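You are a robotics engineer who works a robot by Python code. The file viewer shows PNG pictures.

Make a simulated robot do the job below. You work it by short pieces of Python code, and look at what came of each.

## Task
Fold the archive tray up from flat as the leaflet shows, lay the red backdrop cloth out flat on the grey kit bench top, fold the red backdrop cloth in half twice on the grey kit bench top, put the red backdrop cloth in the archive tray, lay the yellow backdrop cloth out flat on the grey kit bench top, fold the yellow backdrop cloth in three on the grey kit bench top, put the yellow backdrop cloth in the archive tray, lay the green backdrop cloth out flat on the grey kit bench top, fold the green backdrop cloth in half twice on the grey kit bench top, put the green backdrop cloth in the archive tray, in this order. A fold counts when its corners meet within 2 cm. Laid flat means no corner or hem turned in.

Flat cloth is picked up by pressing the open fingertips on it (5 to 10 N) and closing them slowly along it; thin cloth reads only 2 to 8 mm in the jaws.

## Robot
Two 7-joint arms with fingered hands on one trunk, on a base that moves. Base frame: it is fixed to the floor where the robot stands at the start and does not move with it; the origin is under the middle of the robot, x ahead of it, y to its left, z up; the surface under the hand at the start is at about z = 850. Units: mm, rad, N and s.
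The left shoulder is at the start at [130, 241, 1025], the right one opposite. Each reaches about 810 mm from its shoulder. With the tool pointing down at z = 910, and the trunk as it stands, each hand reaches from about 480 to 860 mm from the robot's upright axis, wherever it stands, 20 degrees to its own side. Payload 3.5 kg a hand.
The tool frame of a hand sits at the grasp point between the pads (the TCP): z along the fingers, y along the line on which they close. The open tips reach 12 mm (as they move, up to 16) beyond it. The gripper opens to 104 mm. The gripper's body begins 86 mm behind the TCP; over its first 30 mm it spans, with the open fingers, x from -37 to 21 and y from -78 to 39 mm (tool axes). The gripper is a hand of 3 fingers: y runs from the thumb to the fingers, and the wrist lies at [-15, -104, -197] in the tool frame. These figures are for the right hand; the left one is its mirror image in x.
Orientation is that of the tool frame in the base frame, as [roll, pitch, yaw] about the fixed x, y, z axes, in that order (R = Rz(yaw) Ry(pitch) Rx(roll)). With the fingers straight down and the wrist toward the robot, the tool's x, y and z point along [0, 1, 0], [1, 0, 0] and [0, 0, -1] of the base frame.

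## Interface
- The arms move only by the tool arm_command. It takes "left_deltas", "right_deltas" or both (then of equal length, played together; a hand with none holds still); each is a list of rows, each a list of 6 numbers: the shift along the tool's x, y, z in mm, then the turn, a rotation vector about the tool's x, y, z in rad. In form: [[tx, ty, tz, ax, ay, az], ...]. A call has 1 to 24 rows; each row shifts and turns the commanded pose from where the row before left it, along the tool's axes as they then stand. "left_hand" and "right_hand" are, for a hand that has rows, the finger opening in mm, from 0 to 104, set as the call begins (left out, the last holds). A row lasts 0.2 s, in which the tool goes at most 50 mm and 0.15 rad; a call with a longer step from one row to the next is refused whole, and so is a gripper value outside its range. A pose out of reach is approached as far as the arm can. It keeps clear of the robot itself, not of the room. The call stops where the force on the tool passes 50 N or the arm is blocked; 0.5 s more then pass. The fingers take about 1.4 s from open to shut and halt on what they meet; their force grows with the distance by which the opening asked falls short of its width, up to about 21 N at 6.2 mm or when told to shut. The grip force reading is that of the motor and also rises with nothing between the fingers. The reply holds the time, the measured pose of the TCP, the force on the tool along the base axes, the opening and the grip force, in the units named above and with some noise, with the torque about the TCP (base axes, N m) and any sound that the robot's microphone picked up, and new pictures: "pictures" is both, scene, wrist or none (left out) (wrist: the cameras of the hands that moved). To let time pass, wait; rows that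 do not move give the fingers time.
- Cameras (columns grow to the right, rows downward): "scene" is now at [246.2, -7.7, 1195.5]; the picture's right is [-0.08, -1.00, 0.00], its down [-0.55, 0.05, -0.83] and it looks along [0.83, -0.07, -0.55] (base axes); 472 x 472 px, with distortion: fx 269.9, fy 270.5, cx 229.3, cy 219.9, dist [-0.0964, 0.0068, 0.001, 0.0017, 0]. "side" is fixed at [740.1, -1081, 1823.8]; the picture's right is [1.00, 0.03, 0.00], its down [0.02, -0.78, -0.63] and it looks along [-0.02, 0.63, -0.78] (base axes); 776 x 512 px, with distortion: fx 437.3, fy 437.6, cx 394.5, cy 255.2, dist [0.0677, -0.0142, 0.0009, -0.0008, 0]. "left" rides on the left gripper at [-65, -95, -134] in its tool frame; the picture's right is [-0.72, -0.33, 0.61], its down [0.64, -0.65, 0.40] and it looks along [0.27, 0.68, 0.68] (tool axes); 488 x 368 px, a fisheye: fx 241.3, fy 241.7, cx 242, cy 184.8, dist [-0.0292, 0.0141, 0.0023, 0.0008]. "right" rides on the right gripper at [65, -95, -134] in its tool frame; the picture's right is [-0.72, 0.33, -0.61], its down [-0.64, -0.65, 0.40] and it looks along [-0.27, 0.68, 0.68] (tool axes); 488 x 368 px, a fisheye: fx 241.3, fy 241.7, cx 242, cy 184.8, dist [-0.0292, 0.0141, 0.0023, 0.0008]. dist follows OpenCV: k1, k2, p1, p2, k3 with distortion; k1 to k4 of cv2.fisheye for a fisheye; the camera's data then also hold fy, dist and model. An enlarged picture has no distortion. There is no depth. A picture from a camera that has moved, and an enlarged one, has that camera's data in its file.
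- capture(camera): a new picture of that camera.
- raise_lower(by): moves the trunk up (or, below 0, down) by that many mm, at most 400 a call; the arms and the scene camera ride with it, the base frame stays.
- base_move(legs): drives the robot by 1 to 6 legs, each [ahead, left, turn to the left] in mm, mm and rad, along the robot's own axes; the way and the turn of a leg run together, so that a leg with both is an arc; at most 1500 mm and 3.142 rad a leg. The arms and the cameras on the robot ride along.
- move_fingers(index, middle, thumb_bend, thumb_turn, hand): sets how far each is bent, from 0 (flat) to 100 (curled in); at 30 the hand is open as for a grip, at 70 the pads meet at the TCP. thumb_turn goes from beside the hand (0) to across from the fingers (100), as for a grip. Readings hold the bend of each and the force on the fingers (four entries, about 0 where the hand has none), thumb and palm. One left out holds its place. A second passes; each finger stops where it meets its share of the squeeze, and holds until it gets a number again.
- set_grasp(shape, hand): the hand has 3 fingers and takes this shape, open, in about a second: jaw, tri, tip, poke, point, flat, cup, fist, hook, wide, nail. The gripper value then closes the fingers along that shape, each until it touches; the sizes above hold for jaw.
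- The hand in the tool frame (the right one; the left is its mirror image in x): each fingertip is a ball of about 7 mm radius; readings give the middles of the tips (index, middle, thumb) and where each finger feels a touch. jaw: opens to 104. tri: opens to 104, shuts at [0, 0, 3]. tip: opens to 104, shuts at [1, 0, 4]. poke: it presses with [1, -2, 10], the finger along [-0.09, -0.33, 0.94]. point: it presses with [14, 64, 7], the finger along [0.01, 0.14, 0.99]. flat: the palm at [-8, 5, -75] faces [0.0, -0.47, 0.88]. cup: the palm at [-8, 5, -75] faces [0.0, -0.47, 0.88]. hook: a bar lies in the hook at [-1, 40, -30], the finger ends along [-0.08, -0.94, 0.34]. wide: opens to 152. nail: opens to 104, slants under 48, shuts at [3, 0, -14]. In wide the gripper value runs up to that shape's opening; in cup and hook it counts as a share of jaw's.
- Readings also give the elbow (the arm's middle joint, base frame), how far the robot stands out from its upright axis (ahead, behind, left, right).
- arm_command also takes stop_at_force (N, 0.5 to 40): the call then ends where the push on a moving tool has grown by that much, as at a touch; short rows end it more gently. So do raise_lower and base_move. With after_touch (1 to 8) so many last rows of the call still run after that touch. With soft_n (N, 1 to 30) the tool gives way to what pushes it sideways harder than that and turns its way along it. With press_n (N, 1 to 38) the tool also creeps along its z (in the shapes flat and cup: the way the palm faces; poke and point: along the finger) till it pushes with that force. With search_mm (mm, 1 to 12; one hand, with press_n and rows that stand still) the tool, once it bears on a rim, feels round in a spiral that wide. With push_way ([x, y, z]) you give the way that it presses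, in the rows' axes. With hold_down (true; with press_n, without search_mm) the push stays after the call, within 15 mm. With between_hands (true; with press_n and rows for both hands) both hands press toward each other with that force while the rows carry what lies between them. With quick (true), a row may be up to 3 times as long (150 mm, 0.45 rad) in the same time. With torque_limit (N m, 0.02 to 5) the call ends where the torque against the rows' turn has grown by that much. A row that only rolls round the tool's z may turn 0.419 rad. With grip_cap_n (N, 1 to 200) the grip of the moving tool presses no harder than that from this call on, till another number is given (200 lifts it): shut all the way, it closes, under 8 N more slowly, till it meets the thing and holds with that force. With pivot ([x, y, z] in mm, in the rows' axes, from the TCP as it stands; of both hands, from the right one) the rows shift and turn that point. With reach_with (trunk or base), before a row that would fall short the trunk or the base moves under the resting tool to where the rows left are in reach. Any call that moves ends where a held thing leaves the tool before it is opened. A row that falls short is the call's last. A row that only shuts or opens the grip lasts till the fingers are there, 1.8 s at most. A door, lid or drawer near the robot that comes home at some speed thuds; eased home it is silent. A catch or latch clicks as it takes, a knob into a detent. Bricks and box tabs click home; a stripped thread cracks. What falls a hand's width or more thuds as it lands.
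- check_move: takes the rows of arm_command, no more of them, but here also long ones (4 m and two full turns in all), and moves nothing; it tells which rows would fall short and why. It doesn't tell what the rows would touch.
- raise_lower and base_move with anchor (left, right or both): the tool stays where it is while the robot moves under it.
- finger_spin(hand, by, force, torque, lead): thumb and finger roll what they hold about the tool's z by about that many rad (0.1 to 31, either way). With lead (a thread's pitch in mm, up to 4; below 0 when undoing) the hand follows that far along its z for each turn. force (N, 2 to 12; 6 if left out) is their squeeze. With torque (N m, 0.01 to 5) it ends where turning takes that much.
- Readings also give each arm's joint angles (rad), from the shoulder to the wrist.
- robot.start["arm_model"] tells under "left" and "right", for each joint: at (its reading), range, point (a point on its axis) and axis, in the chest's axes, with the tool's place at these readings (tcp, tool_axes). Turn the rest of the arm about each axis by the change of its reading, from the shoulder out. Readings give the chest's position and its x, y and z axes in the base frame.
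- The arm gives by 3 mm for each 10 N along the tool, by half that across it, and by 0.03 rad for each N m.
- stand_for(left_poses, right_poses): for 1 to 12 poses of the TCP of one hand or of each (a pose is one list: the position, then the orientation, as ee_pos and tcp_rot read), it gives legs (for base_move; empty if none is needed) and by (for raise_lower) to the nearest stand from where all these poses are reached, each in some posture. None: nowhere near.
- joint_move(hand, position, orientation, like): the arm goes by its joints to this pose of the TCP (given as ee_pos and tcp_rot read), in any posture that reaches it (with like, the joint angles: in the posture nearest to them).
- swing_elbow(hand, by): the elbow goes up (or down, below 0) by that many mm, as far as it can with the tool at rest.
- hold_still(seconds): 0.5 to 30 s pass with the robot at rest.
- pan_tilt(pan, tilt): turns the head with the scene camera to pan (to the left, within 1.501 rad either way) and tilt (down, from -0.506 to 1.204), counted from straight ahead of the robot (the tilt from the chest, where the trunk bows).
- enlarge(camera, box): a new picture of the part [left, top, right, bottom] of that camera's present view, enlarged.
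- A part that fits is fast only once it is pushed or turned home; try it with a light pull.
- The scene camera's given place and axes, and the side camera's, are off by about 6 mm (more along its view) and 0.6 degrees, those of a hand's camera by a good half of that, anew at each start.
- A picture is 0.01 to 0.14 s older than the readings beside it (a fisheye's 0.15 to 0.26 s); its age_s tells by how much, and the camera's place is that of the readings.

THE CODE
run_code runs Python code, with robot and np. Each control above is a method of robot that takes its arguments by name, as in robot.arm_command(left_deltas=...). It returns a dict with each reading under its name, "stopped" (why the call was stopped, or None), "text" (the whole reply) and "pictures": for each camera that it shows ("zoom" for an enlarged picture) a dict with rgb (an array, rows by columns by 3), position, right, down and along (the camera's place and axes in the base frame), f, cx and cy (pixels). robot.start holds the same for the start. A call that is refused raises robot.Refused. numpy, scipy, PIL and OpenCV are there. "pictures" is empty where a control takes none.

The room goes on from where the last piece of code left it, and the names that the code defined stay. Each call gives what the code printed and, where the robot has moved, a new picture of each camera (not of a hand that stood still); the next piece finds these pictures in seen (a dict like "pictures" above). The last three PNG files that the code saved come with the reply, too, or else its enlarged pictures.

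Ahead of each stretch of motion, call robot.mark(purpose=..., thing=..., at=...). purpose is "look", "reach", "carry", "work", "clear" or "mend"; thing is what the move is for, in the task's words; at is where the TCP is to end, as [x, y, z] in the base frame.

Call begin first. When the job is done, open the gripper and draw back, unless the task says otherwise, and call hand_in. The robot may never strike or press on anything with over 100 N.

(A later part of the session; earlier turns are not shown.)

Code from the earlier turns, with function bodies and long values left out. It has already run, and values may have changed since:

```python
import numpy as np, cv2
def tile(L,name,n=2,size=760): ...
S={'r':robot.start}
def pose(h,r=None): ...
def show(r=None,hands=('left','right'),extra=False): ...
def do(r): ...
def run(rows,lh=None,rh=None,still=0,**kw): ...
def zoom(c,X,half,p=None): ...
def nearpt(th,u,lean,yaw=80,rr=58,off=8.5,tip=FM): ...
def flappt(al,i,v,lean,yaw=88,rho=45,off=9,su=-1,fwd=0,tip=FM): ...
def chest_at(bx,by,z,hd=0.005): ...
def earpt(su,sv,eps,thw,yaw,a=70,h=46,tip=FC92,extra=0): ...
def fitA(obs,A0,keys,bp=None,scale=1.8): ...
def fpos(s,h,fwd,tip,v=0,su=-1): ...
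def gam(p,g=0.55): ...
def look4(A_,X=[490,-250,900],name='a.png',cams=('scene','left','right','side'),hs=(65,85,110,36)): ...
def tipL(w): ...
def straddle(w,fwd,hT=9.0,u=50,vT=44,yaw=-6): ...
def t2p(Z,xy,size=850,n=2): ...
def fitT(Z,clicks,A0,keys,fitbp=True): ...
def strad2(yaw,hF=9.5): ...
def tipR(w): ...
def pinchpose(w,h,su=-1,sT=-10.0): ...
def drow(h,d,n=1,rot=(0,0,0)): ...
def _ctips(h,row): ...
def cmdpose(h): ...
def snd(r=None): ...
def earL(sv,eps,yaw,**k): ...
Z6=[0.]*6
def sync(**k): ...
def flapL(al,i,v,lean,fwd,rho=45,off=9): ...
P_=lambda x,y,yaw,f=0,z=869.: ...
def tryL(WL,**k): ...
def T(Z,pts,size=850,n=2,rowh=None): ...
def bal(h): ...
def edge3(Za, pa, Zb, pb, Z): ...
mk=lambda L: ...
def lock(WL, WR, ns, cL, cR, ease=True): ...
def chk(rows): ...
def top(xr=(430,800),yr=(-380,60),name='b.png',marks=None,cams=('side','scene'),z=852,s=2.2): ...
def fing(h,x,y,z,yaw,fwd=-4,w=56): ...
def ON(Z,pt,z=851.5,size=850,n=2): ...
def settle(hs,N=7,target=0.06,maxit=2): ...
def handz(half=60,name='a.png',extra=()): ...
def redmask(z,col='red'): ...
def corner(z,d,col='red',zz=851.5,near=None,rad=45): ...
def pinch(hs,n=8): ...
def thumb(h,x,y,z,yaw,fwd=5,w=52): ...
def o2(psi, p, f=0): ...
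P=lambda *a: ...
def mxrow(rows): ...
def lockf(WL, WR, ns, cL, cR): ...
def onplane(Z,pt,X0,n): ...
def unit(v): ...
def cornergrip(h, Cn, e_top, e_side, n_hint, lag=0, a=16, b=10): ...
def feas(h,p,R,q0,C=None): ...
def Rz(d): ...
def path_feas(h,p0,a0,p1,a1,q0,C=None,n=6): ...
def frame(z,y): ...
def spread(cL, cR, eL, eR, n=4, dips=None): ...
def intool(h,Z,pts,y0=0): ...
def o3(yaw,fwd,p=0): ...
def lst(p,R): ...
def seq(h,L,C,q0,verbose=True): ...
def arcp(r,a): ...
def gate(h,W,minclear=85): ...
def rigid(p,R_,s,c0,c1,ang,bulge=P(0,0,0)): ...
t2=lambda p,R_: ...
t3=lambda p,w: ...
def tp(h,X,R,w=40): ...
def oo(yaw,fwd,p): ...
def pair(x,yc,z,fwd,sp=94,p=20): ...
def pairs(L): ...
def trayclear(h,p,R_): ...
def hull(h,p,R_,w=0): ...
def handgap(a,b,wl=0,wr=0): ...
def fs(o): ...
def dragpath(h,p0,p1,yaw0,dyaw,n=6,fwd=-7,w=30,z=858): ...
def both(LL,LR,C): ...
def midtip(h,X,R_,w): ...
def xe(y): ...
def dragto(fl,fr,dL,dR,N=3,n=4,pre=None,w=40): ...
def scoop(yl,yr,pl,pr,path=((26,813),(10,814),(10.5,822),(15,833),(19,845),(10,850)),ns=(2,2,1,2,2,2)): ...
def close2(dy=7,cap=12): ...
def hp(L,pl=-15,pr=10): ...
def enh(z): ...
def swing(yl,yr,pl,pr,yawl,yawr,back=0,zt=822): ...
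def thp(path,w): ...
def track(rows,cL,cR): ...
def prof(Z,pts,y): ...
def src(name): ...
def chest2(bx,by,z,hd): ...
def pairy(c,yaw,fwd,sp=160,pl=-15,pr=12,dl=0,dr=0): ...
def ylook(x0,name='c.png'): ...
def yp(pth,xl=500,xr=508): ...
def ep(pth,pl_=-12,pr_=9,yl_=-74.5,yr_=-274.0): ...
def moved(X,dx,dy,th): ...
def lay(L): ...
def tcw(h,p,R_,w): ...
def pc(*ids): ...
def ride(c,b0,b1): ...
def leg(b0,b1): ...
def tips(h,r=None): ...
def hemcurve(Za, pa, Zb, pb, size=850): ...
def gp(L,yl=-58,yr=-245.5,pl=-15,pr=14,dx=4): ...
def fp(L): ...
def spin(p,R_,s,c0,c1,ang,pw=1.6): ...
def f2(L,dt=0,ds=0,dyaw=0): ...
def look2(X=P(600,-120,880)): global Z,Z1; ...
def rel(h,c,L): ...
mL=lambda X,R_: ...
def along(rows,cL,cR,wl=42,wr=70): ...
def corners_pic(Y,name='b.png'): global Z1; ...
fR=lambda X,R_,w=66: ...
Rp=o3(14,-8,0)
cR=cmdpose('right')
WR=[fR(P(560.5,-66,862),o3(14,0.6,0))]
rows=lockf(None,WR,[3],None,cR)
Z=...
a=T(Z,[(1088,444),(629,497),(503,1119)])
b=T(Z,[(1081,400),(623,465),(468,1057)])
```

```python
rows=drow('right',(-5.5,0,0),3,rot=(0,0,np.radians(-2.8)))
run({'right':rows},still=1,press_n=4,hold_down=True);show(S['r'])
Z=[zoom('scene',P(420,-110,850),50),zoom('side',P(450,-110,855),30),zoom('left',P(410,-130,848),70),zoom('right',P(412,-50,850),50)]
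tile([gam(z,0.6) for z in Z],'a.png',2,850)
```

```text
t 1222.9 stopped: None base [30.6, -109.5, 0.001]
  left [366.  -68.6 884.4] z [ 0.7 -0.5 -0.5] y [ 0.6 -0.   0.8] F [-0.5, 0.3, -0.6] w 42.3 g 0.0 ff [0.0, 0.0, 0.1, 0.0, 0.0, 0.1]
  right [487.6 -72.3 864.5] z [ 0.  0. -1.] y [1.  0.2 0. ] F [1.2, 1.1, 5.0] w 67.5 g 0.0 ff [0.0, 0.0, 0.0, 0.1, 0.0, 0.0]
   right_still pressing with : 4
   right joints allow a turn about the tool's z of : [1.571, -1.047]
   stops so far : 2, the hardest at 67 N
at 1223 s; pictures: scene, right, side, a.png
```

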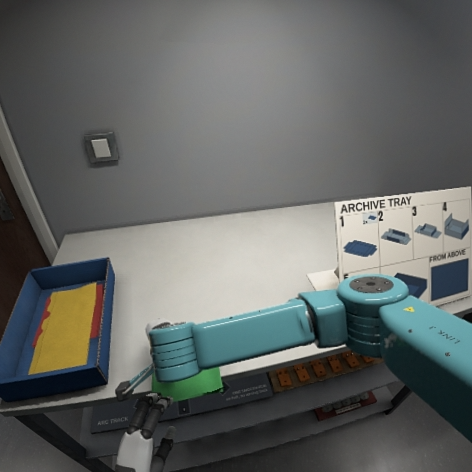

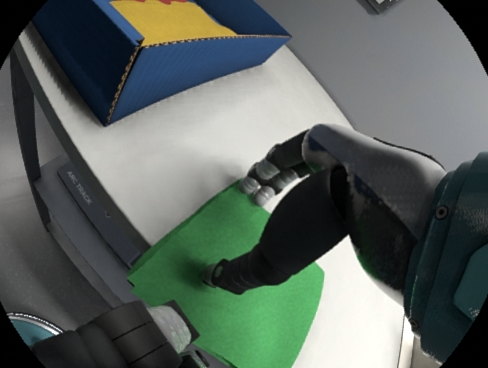

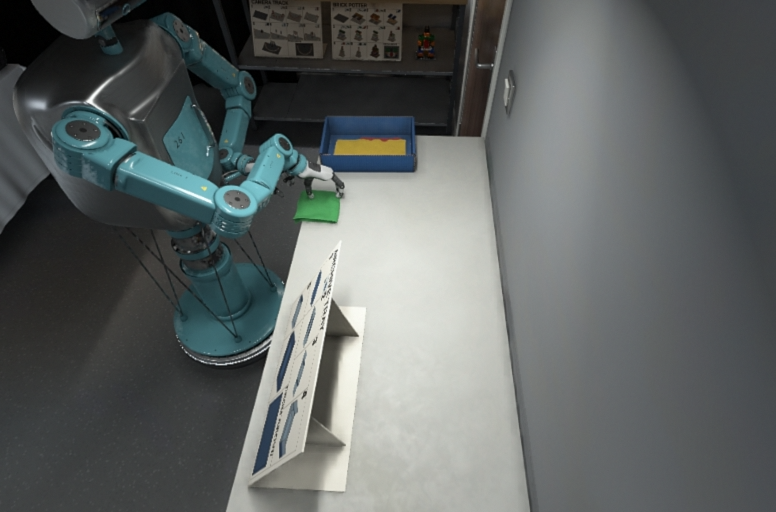

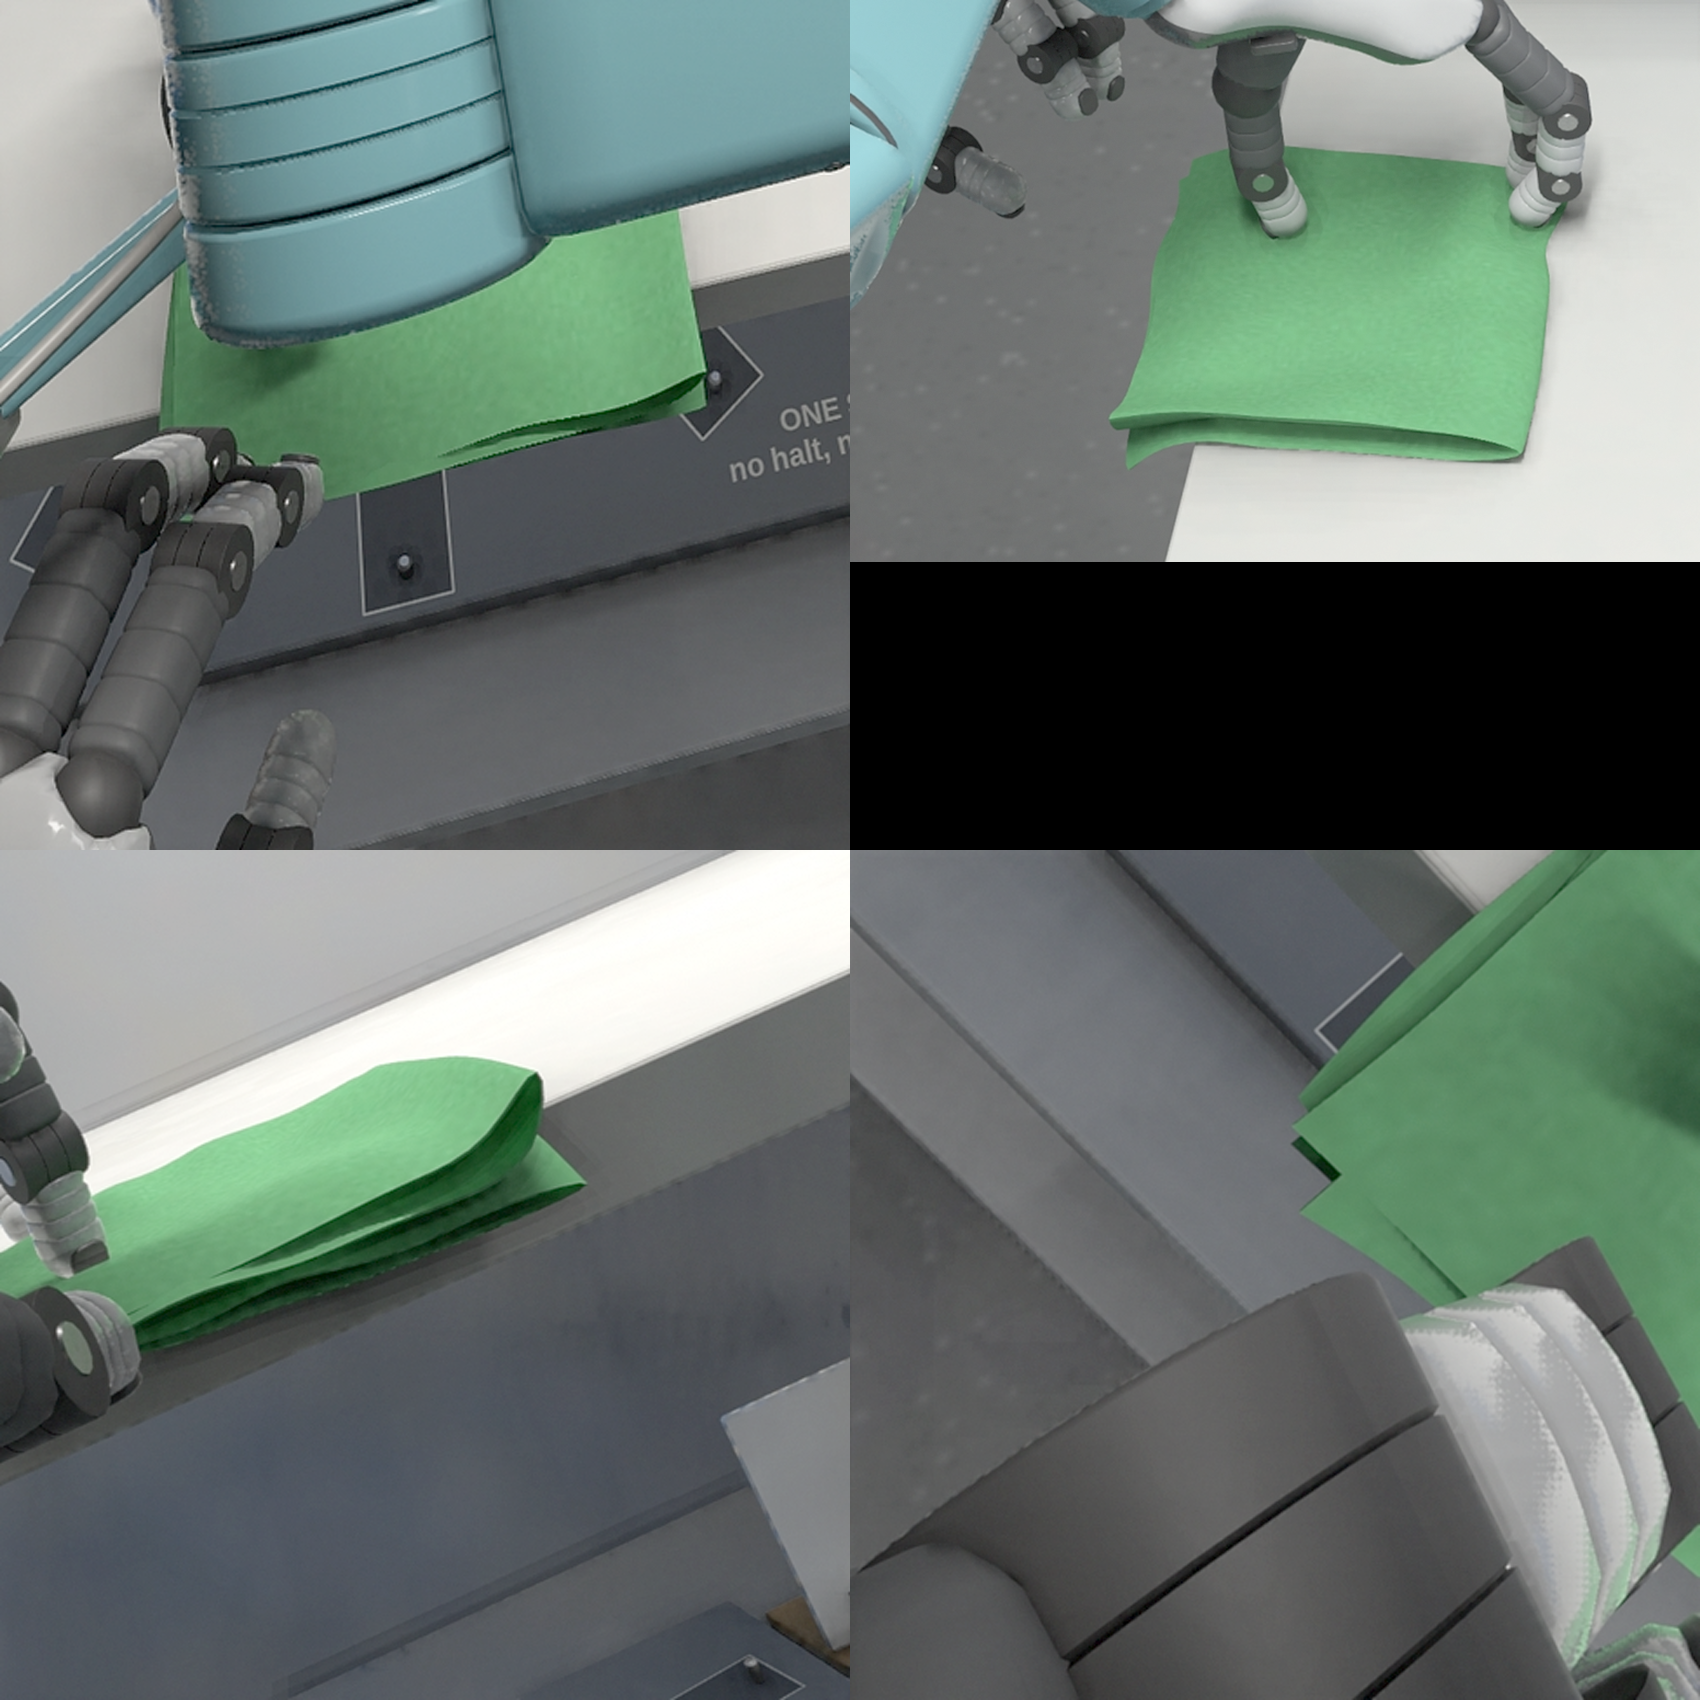

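```python
a=T(Z,[(706,407),(1128,468),(586,1186)]);print(xe(a[1])-a[0])
print(hemcurve(Z[0],[(706,407),(620,424),(540,440),(470,458),(400,482),(330,498)],Z[2],[(586,1186),(480,1224),(380,1262),(280,1304),(200,1335),(140,1353)]))
cL,cR=cmdpose('left'),cmdpose('right')
yl,yr,pp=-67,-150,26
up0=(cR[0]+P(0,0,22),cR[1])
WR=[(P(470,-112,908),o3(9,12,10)),tp('right',[388,-146,888],o3(3,38,20),46),tp('right',[xe(yr)-60,yr,850],o3(0,56,25),46),tp('right',[xe(yr)-46,yr,821],o3(0,59,pp),46)]
WL=[(cL[0]+P(0,0,-3),cL[1]),tp('left',[358,-68,850],o3(0,55,-27),46),tp('left',[xe(yl)-62,yl,836],o3(0,58,-26),46),tp('left',[xe(yl)-46,yl,821],o3(0,59,-pp),46)]
rows=lockf(WL,WR,[3,5,4,3],cL,up0)
r0=lockf(None,[up0],[2],None,cR)
allr={'left':[Z6]*2+rows['left'],'right':r0['right']+rows['right']};g_=along(allr,cL,cR,46,60);print(g_)
if gate('right',WR) and chk(allr) and min(g_)>12:
    robot.mark(purpose='reach',thing='green backdrop cloth',at=[426,yr,872])
    run(r0)
    run(rows,lh=46,rh=46);show(S['r'],extra=True)
    X=P(415,-110,845)
    Z=[zoom('side',P(450,-110,850),30),zoom('scene',P(440,-110,850),62),zoom('left',P(412,-110,845),90),zoom('right',P(410,-105,845),90)]
    tile([gam(z,0.55) for z in Z],'a.png',2,850)
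```

```text
[ 408.8 -175.6  835.6] [0.5 0.2 0.4] [[402.4, -174.9], [414.1, -189.5], [352.5, -147.8]]
23.359036405838992
[([408.5, -176.1, 835.5], 23.6, 0.9), ([408.9, -164.5, 836.5], 23.5, 0.3), ([409.5, -153.0, 837.1], 23.3, 0.3), ([410.0, -142.4, 837.7], 23.1, 0.3), ([410.4, -131.9, 838.3], 22.9, 0.4), ([410.5, -122.7, 838.4], 23.1, 0.3), ([410.6, -113.6, 838.7], 23.3, 0.2), ([409.8, -104.5, 839.3], 24.3, 0.3), ([409.0, -95.5, 840.0], 25.3, 0.2), ([409.0, -86.6, 841.0], 25.6, 0.2)]
[29.3, 32.4, 36.1, 40.0, 42.4, 43.9, 46.8, 50.8, 54.8, 58.4, 62.2, 53.9, 45.9, 43.1, 42.7, 42.9, 43.5]
right [(0.0, 0.0, 0.45, 4.0, 236.0), (0.0, 0.0, 0.29, 4.0, 270.0), (0.0, 0.0, 0.5, 6.0, 271.0), (0.0, 0.0, 0.5, 6.0, 263.0)]
17 rows [(np.float64(7.9), np.float64(0.016)), (np.float64(19.5), np.float64(0.102))] every row is in reach
left fingertips at the last pose, as now bent (base frame): [[418.0, -73.0, 872.0], [424.0, -58.0, 868.0], [390.0, -67.0, 822.0]]
right fingertips at the last pose, as now bent (base frame): [[423.0, -144.0, 883.0], [429.0, -160.0, 878.0], [382.0, -150.0, 812.0]]
t 1227.2 stopped: None base [30.6, -109.5, 0.001]
  left [403.1 -67.  848.2] z [ 0.8 -0.4 -0.5] y [0.5 0.  0.9] F [-0.6, -0.5, 0.4] w 45.0 g 0.1 ff [0.1, 0.1, 0.0, 0.0, 0.0, 0.0]
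    q [0.461, 0.579, -1.665, 1.712, -1.559, -1.258, 2.332] elbow [174.6, 273.1, 988.8] tips [[419.9, -73.2, 873.3], [425.9, -58.7, 869.9], [389.6, -69.1, 820.0]]
  right [ 401.4 -150.8  848.7] z [ 0.8  0.4 -0.5] y [0.5 0.  0.9] F [0.6, 0.0, -0.4] w 46.2 g 0.1 ff [0.1, 0.0, 0.0, 0.0, 0.0, 0.1]
    q [0.653, 0.539, -1.925, 1.714, -1.419, -1.433, 2.335] elbow [218.6, -481.5, 1004.4] tips [[417.5, -143.8, 873.4], [424.2, -158.7, 869.7], [387.0, -149.2, 820.5]]
   left joints allow a turn about the tool's z of : [1.745, -2.618]
   right joints allow a turn about the tool's z of : [2.618, -4.887]
   stops so far : 2, the hardest at 67 N
at 1227 s; pictures: scene, right, left, side, a.png
```

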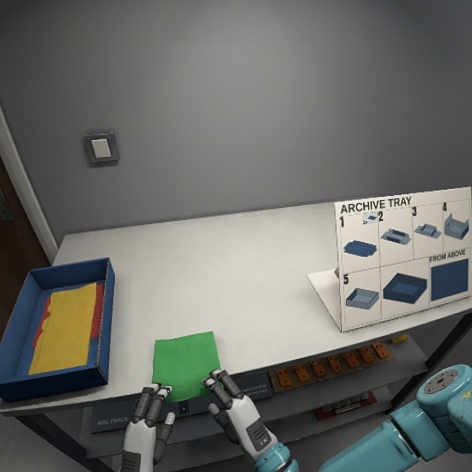

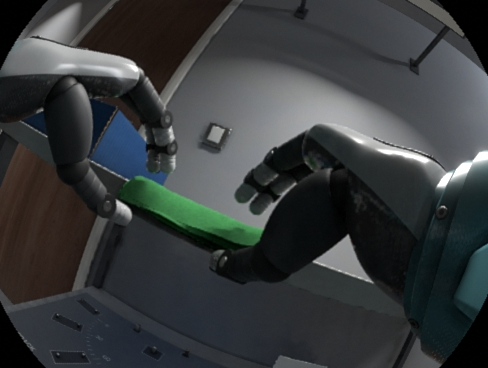

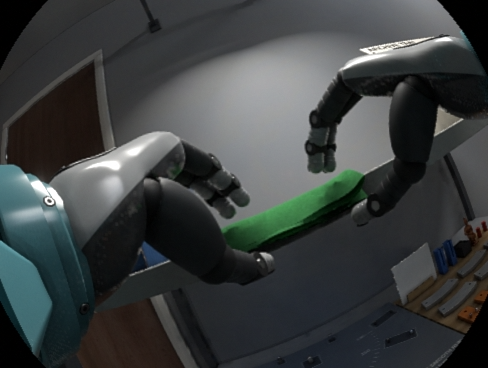

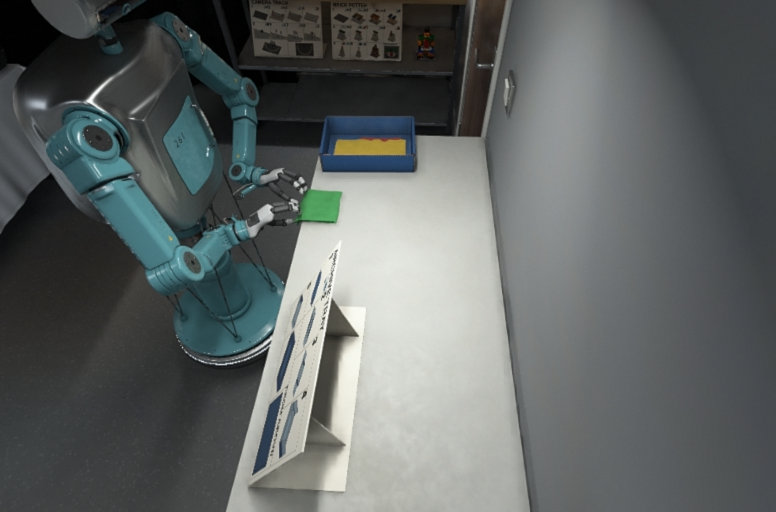

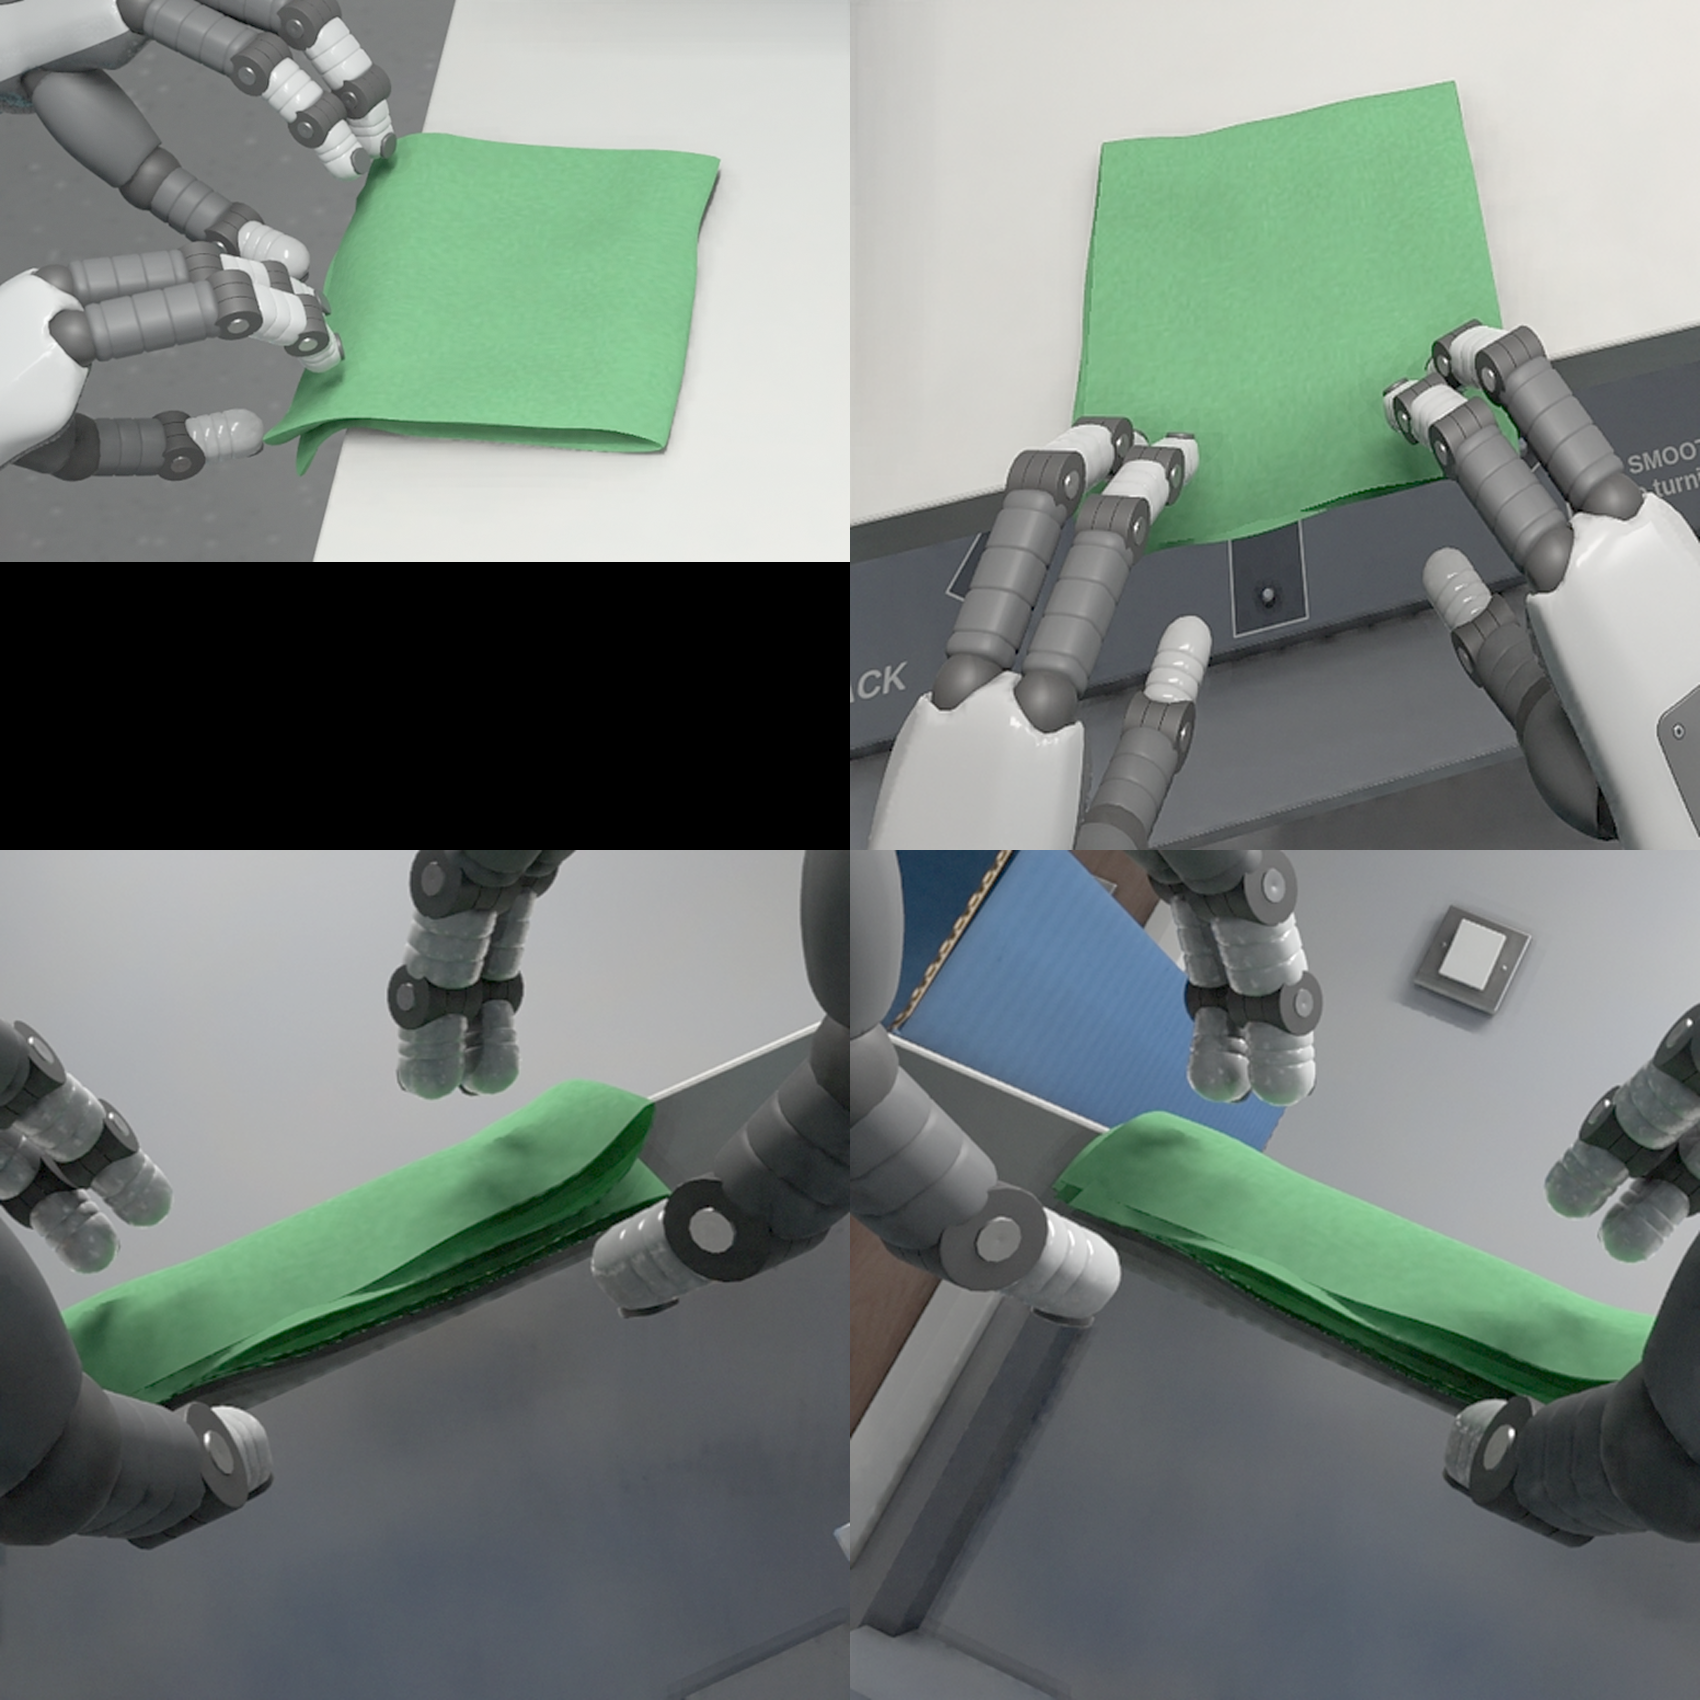

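```python
a=T(Z,[(1152-850+0,474),(667,1197)]);print(xe(a[1])-a[0])
print(hemcurve(Z[1],[(1440,483),(1380,493),(1300,518),(1230,540),(1150,553)],Z[2],[(665,1197),(560,1238),(450,1285),(350,1328),(250,1365),(165,1400)]))
print(hemcurve(Z[1],[(1440,483),(1380,493),(1300,518),(1230,540),(1150,553)],Z[3],[(1490,1402),(1430,1378),(1350,1338),(1250,1280),(1150,1235),(1062,1205)]))
for pt in [(1062,1205),(1052,1192),(1120,1222)]: print(np.round(onplane(Z,pt,P(0,-47 if pt[0]<1100 else -60,0),P(0,1,0)),1))
```

```text
[ 415.5 -174.3  827.8] [0.6 0.6] [[422.9, -196.0], [98.1, 2.9]]
16.705471079040763
[([412.4, -152.3, 829.5], 20.4, 0.3), ([413.1, -144.4, 829.7], 19.9, 0.3), ([413.9, -136.6, 829.7], 19.4, 0.1), ([414.0, -127.3, 829.9], 19.5, 0.3), ([413.6, -116.8, 830.1], 20.2, 0.2), ([413.2, -106.5, 830.2], 20.9, 0.0), ([412.8, -97.5, 830.5], 21.5, 0.4), ([412.3, -88.6, 831.2], 22.3, 0.2), ([412.5, -79.1, 831.7], 22.3, 0.4), ([413.4, -69.1, 832.0], 21.7, 0.2)]
[([413.0, -152.4, 828.0], 19.8, 7.6), ([414.0, -144.5, 827.5], 19.0, 0.3), ([414.9, -136.6, 827.2], 18.3, 0.2), ([415.1, -127.3, 827.2], 18.4, 0.2), ([414.6, -116.8, 827.7], 19.2, 0.0), ([413.8, -106.4, 828.7], 20.3, 0.4), ([413.1, -97.4, 829.7], 21.2, 0.3), ([412.5, -88.5, 830.6], 22.1, 0.2), ([412.9, -79.0, 830.6], 21.9, 0.4), ([414.0, -69.0, 830.6], 21.1, 0.3)]
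[413.1 -47.  829.1]
[407.4 -47.  831. ]
[412.4 -60.  830.7]
at 1227 s; pictures: none, as the robot has not moved
```

```python
cL,cR=cmdpose('left'),cmdpose('right')
path=((31,817.5),(11,819),(10.5,826),(10.5,834),(12,843),(13.5,849),(12.5,853.5))
WL=[tp('left',[xe(yl)-d,yl,z],o3(0,59,-pp),53) for d,z in path];WR=[tp('right',[xe(yr)-d+0.5,yr,z],o3(0,59,pp),53) for d,z in path]
rows=lockf(WL,WR,[2,2,1,1,1,1,1],cL,cR)
if chk(rows):
    run(rows,lh=53,rh=53,stop_at_force=8);show(S['r'],extra=True)
    Z=[zoom('side',P(450,-110,858),30),zoom('scene',P(440,-110,858),62),zoom('left',P(415,-105,862),95),zoom('right',P(415,-110,862),95)]
    tile([gam(z,0.55) for z in Z],'a.png',2,850)
```

```text
9 rows [(np.float64(12.1), np.float64(0.0)), (np.float64(12.1), np.float64(0.0))] every row is in reach
left fingertips at the last pose, as now bent (base frame): [[454.0, -74.0, 909.0], [461.0, -58.0, 905.0], [425.0, -68.0, 856.0]]
right fingertips at the last pose, as now bent (base frame): [[453.0, -144.0, 909.0], [459.0, -159.0, 905.0], [423.0, -150.0, 855.0]]
t 1230.5 stopped: None base [30.6, -109.5, 0.001]
  left [438.8 -67.7 882.5] z [ 0.8 -0.4 -0.5] y [0.5 0.  0.9] F [-1.2, 0.6, -0.7] w 52.0 g 0.0 ff [0.0, 0.0, 0.1, 0.0, 0.0, 0.1]
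    q [0.545, 0.618, -1.62, 1.815, -1.452, -1.183, 2.264] elbow [194.3, 281.9, 1001.3] tips [[456.3, -74.8, 909.5], [463.6, -59.1, 907.3], [423.4, -68.7, 851.1]]
  right [ 435.3 -150.5  882.9] z [ 0.8  0.4 -0.5] y [0.5 0.  0.9] F [-0.6, 0.0, 0.9] w 51.6 g 0.1 ff [0.0, 0.0, 0.0, 0.0, 0.0, 0.0]
    q [0.742, 0.585, -1.88, 1.822, -1.333, -1.361, 2.279] elbow [235.6, -494.2, 1021.7] tips [[453.2, -143.5, 911.1], [459.3, -158.1, 907.0], [420.5, -149.7, 852.6]]
   left joints allow a turn about the tool's z of : [1.745, -2.618]
   right joints allow a turn about the tool's z of : [2.618, -5.061]
   stops so far : 2, the hardest at 67 N
at 1231 s; pictures: scene, right, left, side, a.png
```

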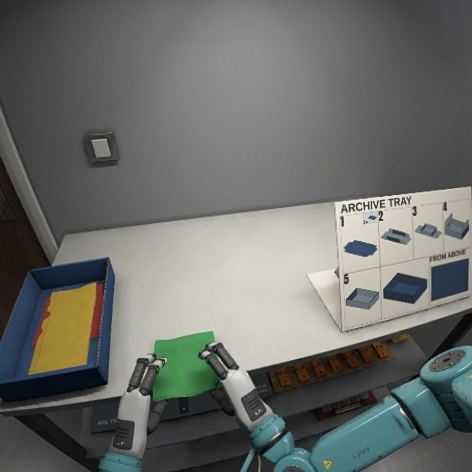

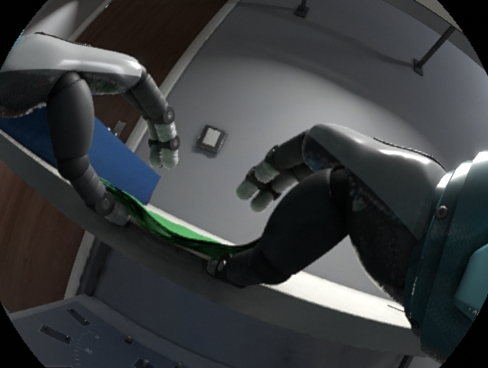

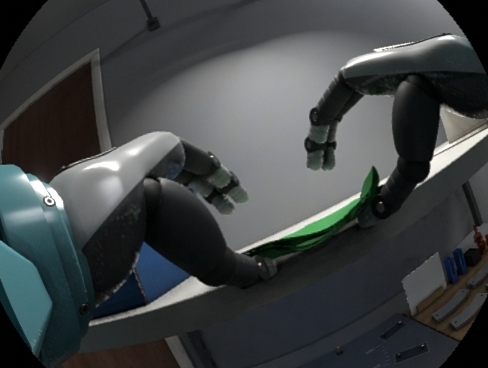

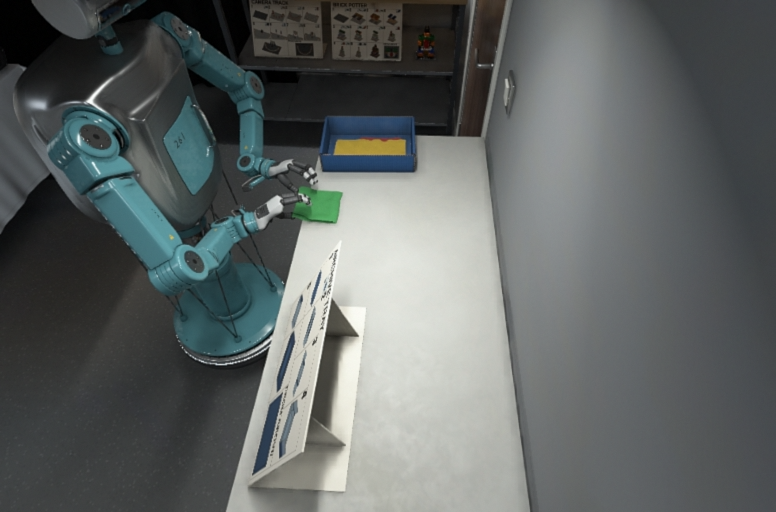

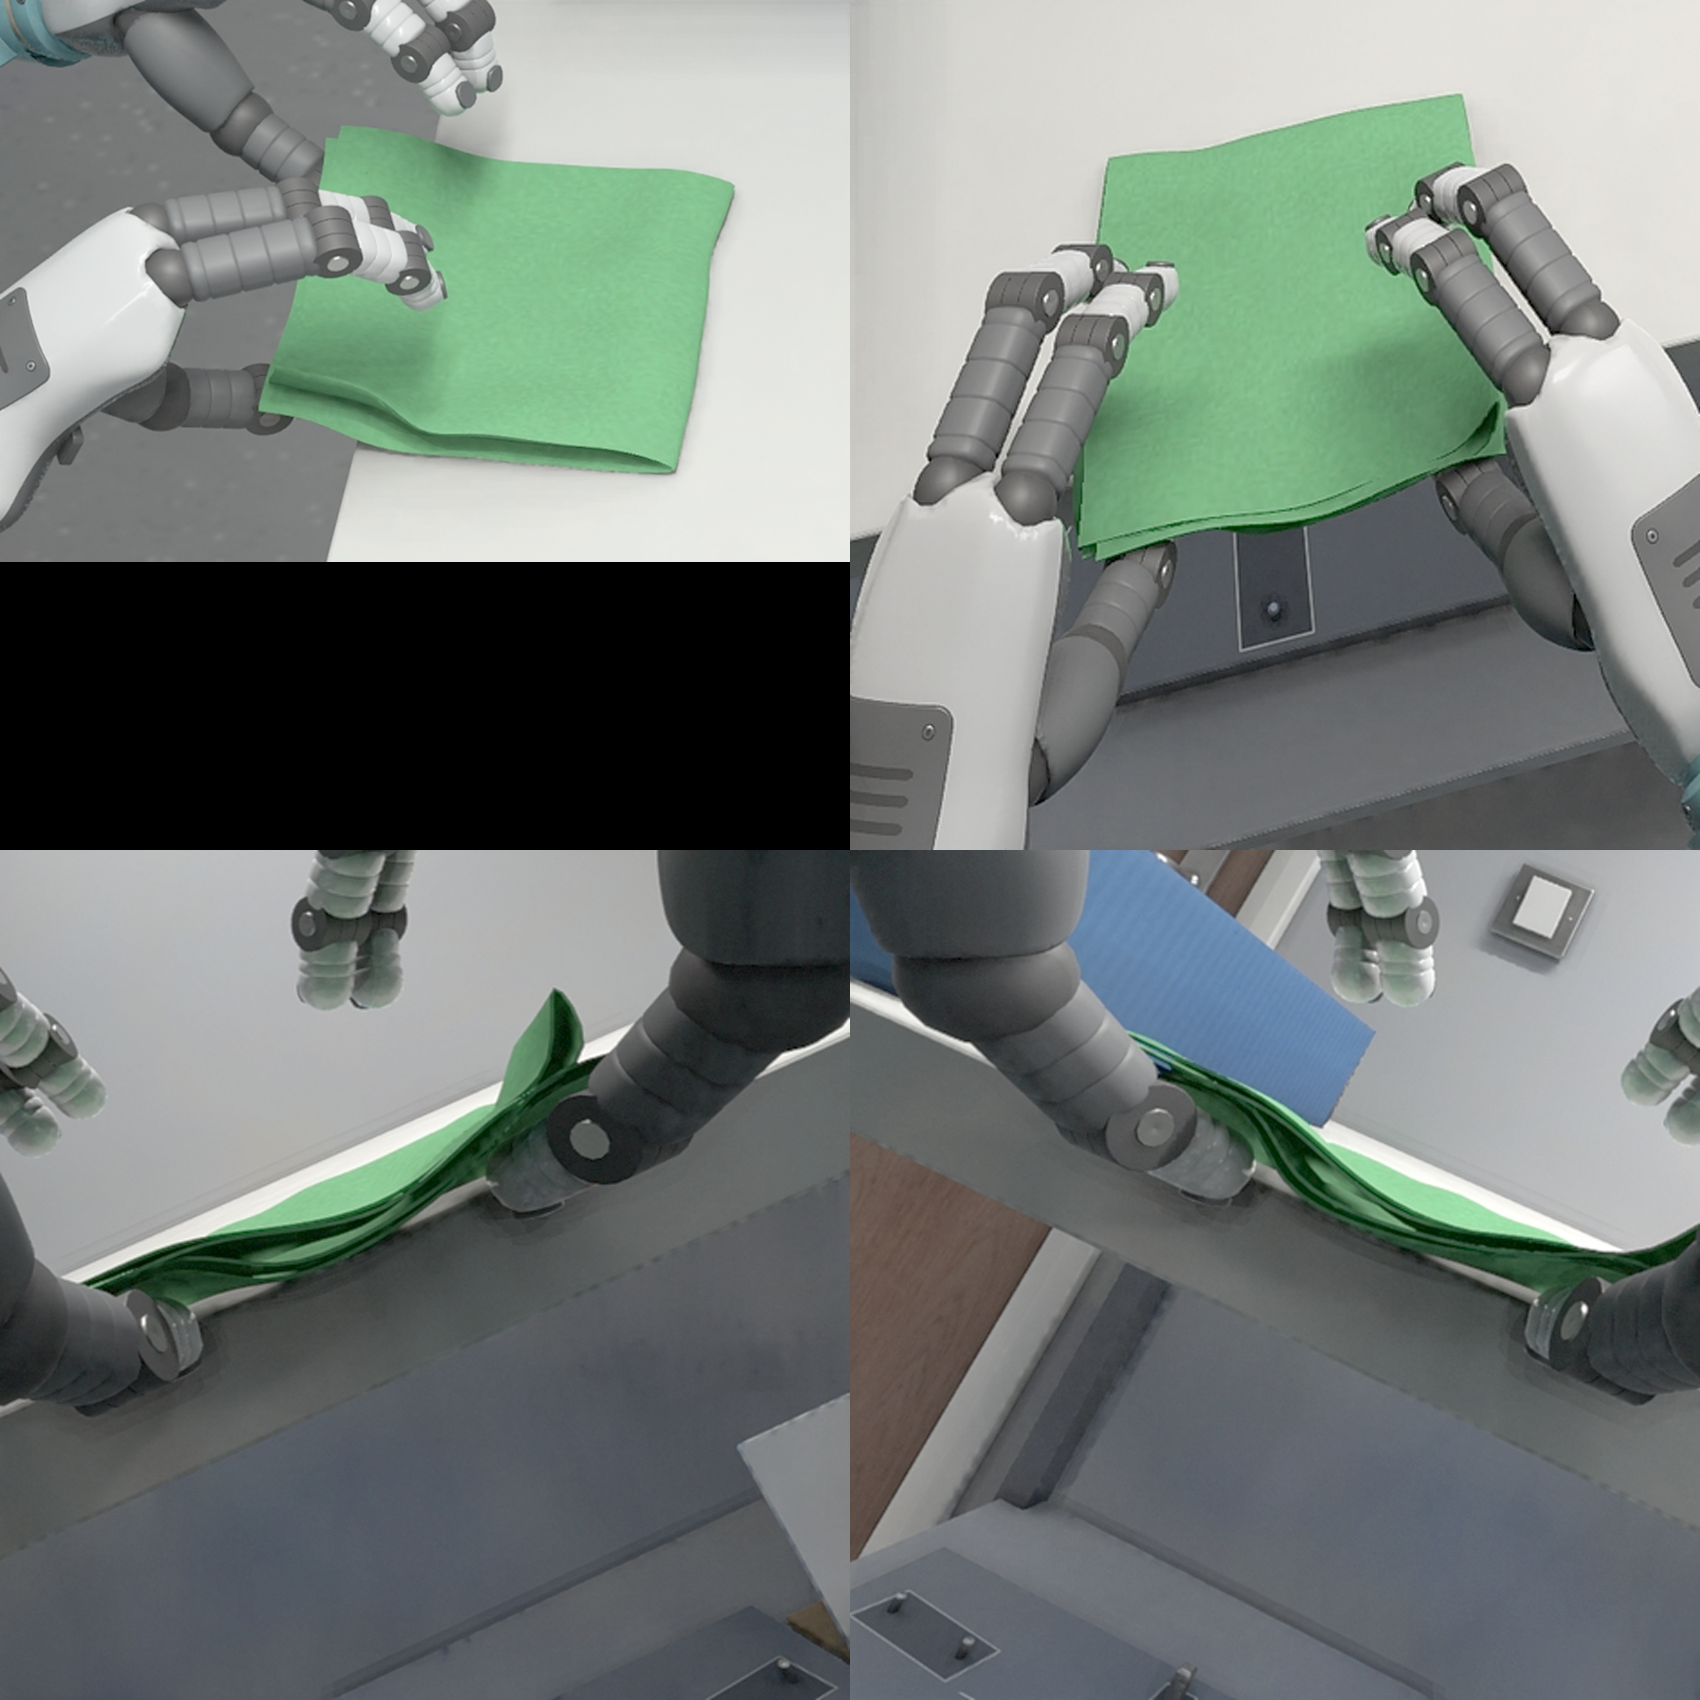

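```python
d=-13*P(0.515,0,0.857)+P(-5,0,0)
do(robot.arm_command(left_deltas=drow('left',d*0.55)+drow('left',d*0.45)+[Z6]*7,right_deltas=drow('right',d*0.55)+drow('right',d*0.45)+[Z6]*7,left_hand=0,right_hand=0,grip_cap_n=9));show(S['r'],extra=True)
Z=[zoom('side',P(450,-110,862),30),zoom('scene',P(440,-110,862),62),zoom('left',P(415,-105,868),95),zoom('right',P(415,-110,868),95)]
tile([gam(z,0.55) for z in Z],'a.png',2,850)
src('trayclear');src('tcw');src('leg');src('ride');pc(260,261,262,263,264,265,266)
```

```text
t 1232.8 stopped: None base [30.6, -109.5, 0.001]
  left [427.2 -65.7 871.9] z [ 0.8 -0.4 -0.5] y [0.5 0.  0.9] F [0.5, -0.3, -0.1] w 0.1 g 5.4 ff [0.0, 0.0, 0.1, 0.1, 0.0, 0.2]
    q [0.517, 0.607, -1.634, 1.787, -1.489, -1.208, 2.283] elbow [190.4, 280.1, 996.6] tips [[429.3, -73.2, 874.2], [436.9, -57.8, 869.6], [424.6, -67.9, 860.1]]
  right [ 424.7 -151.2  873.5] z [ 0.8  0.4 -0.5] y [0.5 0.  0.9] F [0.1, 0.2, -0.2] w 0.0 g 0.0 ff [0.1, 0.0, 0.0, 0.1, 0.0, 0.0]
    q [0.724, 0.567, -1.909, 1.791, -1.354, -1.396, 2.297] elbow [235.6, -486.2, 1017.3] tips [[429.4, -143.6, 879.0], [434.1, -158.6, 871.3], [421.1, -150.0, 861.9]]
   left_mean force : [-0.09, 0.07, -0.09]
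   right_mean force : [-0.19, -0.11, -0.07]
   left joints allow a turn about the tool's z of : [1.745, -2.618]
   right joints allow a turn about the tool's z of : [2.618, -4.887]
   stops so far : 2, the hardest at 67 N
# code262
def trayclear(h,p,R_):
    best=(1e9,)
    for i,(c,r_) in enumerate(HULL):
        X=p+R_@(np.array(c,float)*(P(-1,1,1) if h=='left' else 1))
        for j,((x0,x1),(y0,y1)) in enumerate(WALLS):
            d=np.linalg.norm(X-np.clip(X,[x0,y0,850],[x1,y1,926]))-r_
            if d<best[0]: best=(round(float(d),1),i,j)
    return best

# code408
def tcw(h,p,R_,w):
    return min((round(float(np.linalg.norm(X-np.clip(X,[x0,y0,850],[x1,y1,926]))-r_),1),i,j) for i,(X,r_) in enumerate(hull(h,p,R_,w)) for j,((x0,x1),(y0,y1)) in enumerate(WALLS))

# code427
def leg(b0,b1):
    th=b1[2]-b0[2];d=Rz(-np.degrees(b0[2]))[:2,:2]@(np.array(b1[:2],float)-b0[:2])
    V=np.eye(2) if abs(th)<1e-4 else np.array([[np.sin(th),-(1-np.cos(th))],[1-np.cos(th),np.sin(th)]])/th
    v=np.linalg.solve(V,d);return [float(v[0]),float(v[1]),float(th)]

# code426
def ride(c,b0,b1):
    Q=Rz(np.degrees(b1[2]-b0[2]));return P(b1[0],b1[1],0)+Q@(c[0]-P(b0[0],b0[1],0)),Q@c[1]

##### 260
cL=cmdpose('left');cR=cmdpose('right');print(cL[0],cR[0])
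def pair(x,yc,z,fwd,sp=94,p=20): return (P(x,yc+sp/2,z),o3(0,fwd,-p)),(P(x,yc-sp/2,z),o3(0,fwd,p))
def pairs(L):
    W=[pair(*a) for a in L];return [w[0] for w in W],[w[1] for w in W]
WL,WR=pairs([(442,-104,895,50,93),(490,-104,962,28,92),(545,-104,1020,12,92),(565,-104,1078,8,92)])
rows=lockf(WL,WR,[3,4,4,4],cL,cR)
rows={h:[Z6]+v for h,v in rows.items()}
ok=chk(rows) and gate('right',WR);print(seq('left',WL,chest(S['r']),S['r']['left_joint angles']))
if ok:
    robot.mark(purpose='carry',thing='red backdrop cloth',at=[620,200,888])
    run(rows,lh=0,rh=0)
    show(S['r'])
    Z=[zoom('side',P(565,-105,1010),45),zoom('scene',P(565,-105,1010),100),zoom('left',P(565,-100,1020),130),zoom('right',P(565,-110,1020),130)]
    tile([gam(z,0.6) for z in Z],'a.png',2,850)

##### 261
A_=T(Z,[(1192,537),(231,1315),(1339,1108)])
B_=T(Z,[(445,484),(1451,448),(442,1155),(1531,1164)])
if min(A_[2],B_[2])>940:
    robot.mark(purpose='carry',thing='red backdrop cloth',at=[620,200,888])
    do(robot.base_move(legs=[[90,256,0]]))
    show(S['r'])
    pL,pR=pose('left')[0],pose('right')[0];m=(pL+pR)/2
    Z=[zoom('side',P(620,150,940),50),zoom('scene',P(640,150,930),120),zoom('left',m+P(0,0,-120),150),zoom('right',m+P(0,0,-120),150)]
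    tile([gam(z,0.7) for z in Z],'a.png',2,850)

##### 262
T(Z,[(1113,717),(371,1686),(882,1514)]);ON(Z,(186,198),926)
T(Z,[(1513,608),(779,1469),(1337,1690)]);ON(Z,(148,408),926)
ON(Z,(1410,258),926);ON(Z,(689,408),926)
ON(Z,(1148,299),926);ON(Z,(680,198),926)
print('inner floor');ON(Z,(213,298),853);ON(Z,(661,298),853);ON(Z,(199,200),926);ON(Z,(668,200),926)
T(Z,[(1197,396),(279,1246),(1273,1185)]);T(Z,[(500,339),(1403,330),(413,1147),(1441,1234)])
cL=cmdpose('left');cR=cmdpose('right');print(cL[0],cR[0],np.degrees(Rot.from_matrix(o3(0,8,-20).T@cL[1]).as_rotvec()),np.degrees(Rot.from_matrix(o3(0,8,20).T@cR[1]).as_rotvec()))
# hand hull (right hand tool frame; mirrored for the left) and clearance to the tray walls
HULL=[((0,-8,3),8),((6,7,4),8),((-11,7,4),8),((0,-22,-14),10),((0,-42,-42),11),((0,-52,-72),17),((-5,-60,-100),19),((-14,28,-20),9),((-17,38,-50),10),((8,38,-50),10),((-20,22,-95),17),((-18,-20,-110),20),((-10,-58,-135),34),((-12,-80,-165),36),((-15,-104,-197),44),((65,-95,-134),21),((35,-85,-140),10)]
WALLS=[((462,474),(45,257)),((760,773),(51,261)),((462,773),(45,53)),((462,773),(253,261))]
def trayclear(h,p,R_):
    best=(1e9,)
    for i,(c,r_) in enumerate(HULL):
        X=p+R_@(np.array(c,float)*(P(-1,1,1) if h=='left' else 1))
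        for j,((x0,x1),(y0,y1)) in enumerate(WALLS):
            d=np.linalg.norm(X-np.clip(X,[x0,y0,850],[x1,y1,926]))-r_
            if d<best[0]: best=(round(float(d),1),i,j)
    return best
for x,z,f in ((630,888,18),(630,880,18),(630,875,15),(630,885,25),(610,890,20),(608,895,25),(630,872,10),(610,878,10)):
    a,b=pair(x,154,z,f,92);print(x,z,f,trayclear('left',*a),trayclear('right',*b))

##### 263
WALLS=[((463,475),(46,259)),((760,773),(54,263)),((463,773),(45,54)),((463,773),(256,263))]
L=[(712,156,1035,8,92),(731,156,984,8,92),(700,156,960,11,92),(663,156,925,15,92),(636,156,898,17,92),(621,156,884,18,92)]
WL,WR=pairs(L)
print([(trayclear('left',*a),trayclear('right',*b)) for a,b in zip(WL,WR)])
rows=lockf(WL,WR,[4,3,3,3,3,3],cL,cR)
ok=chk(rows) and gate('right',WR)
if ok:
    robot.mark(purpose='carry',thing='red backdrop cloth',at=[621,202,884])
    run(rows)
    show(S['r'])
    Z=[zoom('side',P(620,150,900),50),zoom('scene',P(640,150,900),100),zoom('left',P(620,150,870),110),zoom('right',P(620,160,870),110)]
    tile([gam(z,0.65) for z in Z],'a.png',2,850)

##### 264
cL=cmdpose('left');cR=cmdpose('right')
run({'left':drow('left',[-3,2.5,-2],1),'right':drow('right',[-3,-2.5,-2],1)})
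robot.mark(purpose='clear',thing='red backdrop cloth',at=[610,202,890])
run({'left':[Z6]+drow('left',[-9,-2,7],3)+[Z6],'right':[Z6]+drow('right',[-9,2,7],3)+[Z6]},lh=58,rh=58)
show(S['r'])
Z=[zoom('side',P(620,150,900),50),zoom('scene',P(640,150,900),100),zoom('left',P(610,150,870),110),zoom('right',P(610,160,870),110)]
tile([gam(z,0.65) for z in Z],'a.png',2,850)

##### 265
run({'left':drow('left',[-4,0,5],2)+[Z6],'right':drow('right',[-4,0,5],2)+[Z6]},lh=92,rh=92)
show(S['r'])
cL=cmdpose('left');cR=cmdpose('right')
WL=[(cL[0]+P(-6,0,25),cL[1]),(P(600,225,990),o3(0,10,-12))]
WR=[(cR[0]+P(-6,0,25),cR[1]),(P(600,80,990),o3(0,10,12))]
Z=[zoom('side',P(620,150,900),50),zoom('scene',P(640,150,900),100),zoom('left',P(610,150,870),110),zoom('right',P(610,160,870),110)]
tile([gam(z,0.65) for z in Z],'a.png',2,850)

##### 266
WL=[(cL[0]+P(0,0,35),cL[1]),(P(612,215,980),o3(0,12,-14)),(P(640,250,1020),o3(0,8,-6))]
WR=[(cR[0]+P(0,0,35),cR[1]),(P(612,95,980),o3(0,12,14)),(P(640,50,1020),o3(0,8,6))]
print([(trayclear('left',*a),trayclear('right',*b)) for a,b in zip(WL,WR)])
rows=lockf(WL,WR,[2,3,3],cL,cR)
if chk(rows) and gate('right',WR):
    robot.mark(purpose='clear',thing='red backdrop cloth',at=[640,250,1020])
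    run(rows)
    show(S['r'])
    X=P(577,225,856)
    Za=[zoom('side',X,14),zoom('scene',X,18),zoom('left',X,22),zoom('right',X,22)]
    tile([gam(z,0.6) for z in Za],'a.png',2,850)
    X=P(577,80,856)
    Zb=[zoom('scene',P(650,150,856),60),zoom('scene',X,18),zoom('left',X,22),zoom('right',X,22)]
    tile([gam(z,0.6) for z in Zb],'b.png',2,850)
at 1234 s; pictures: scene, right, left, side, a.png
```

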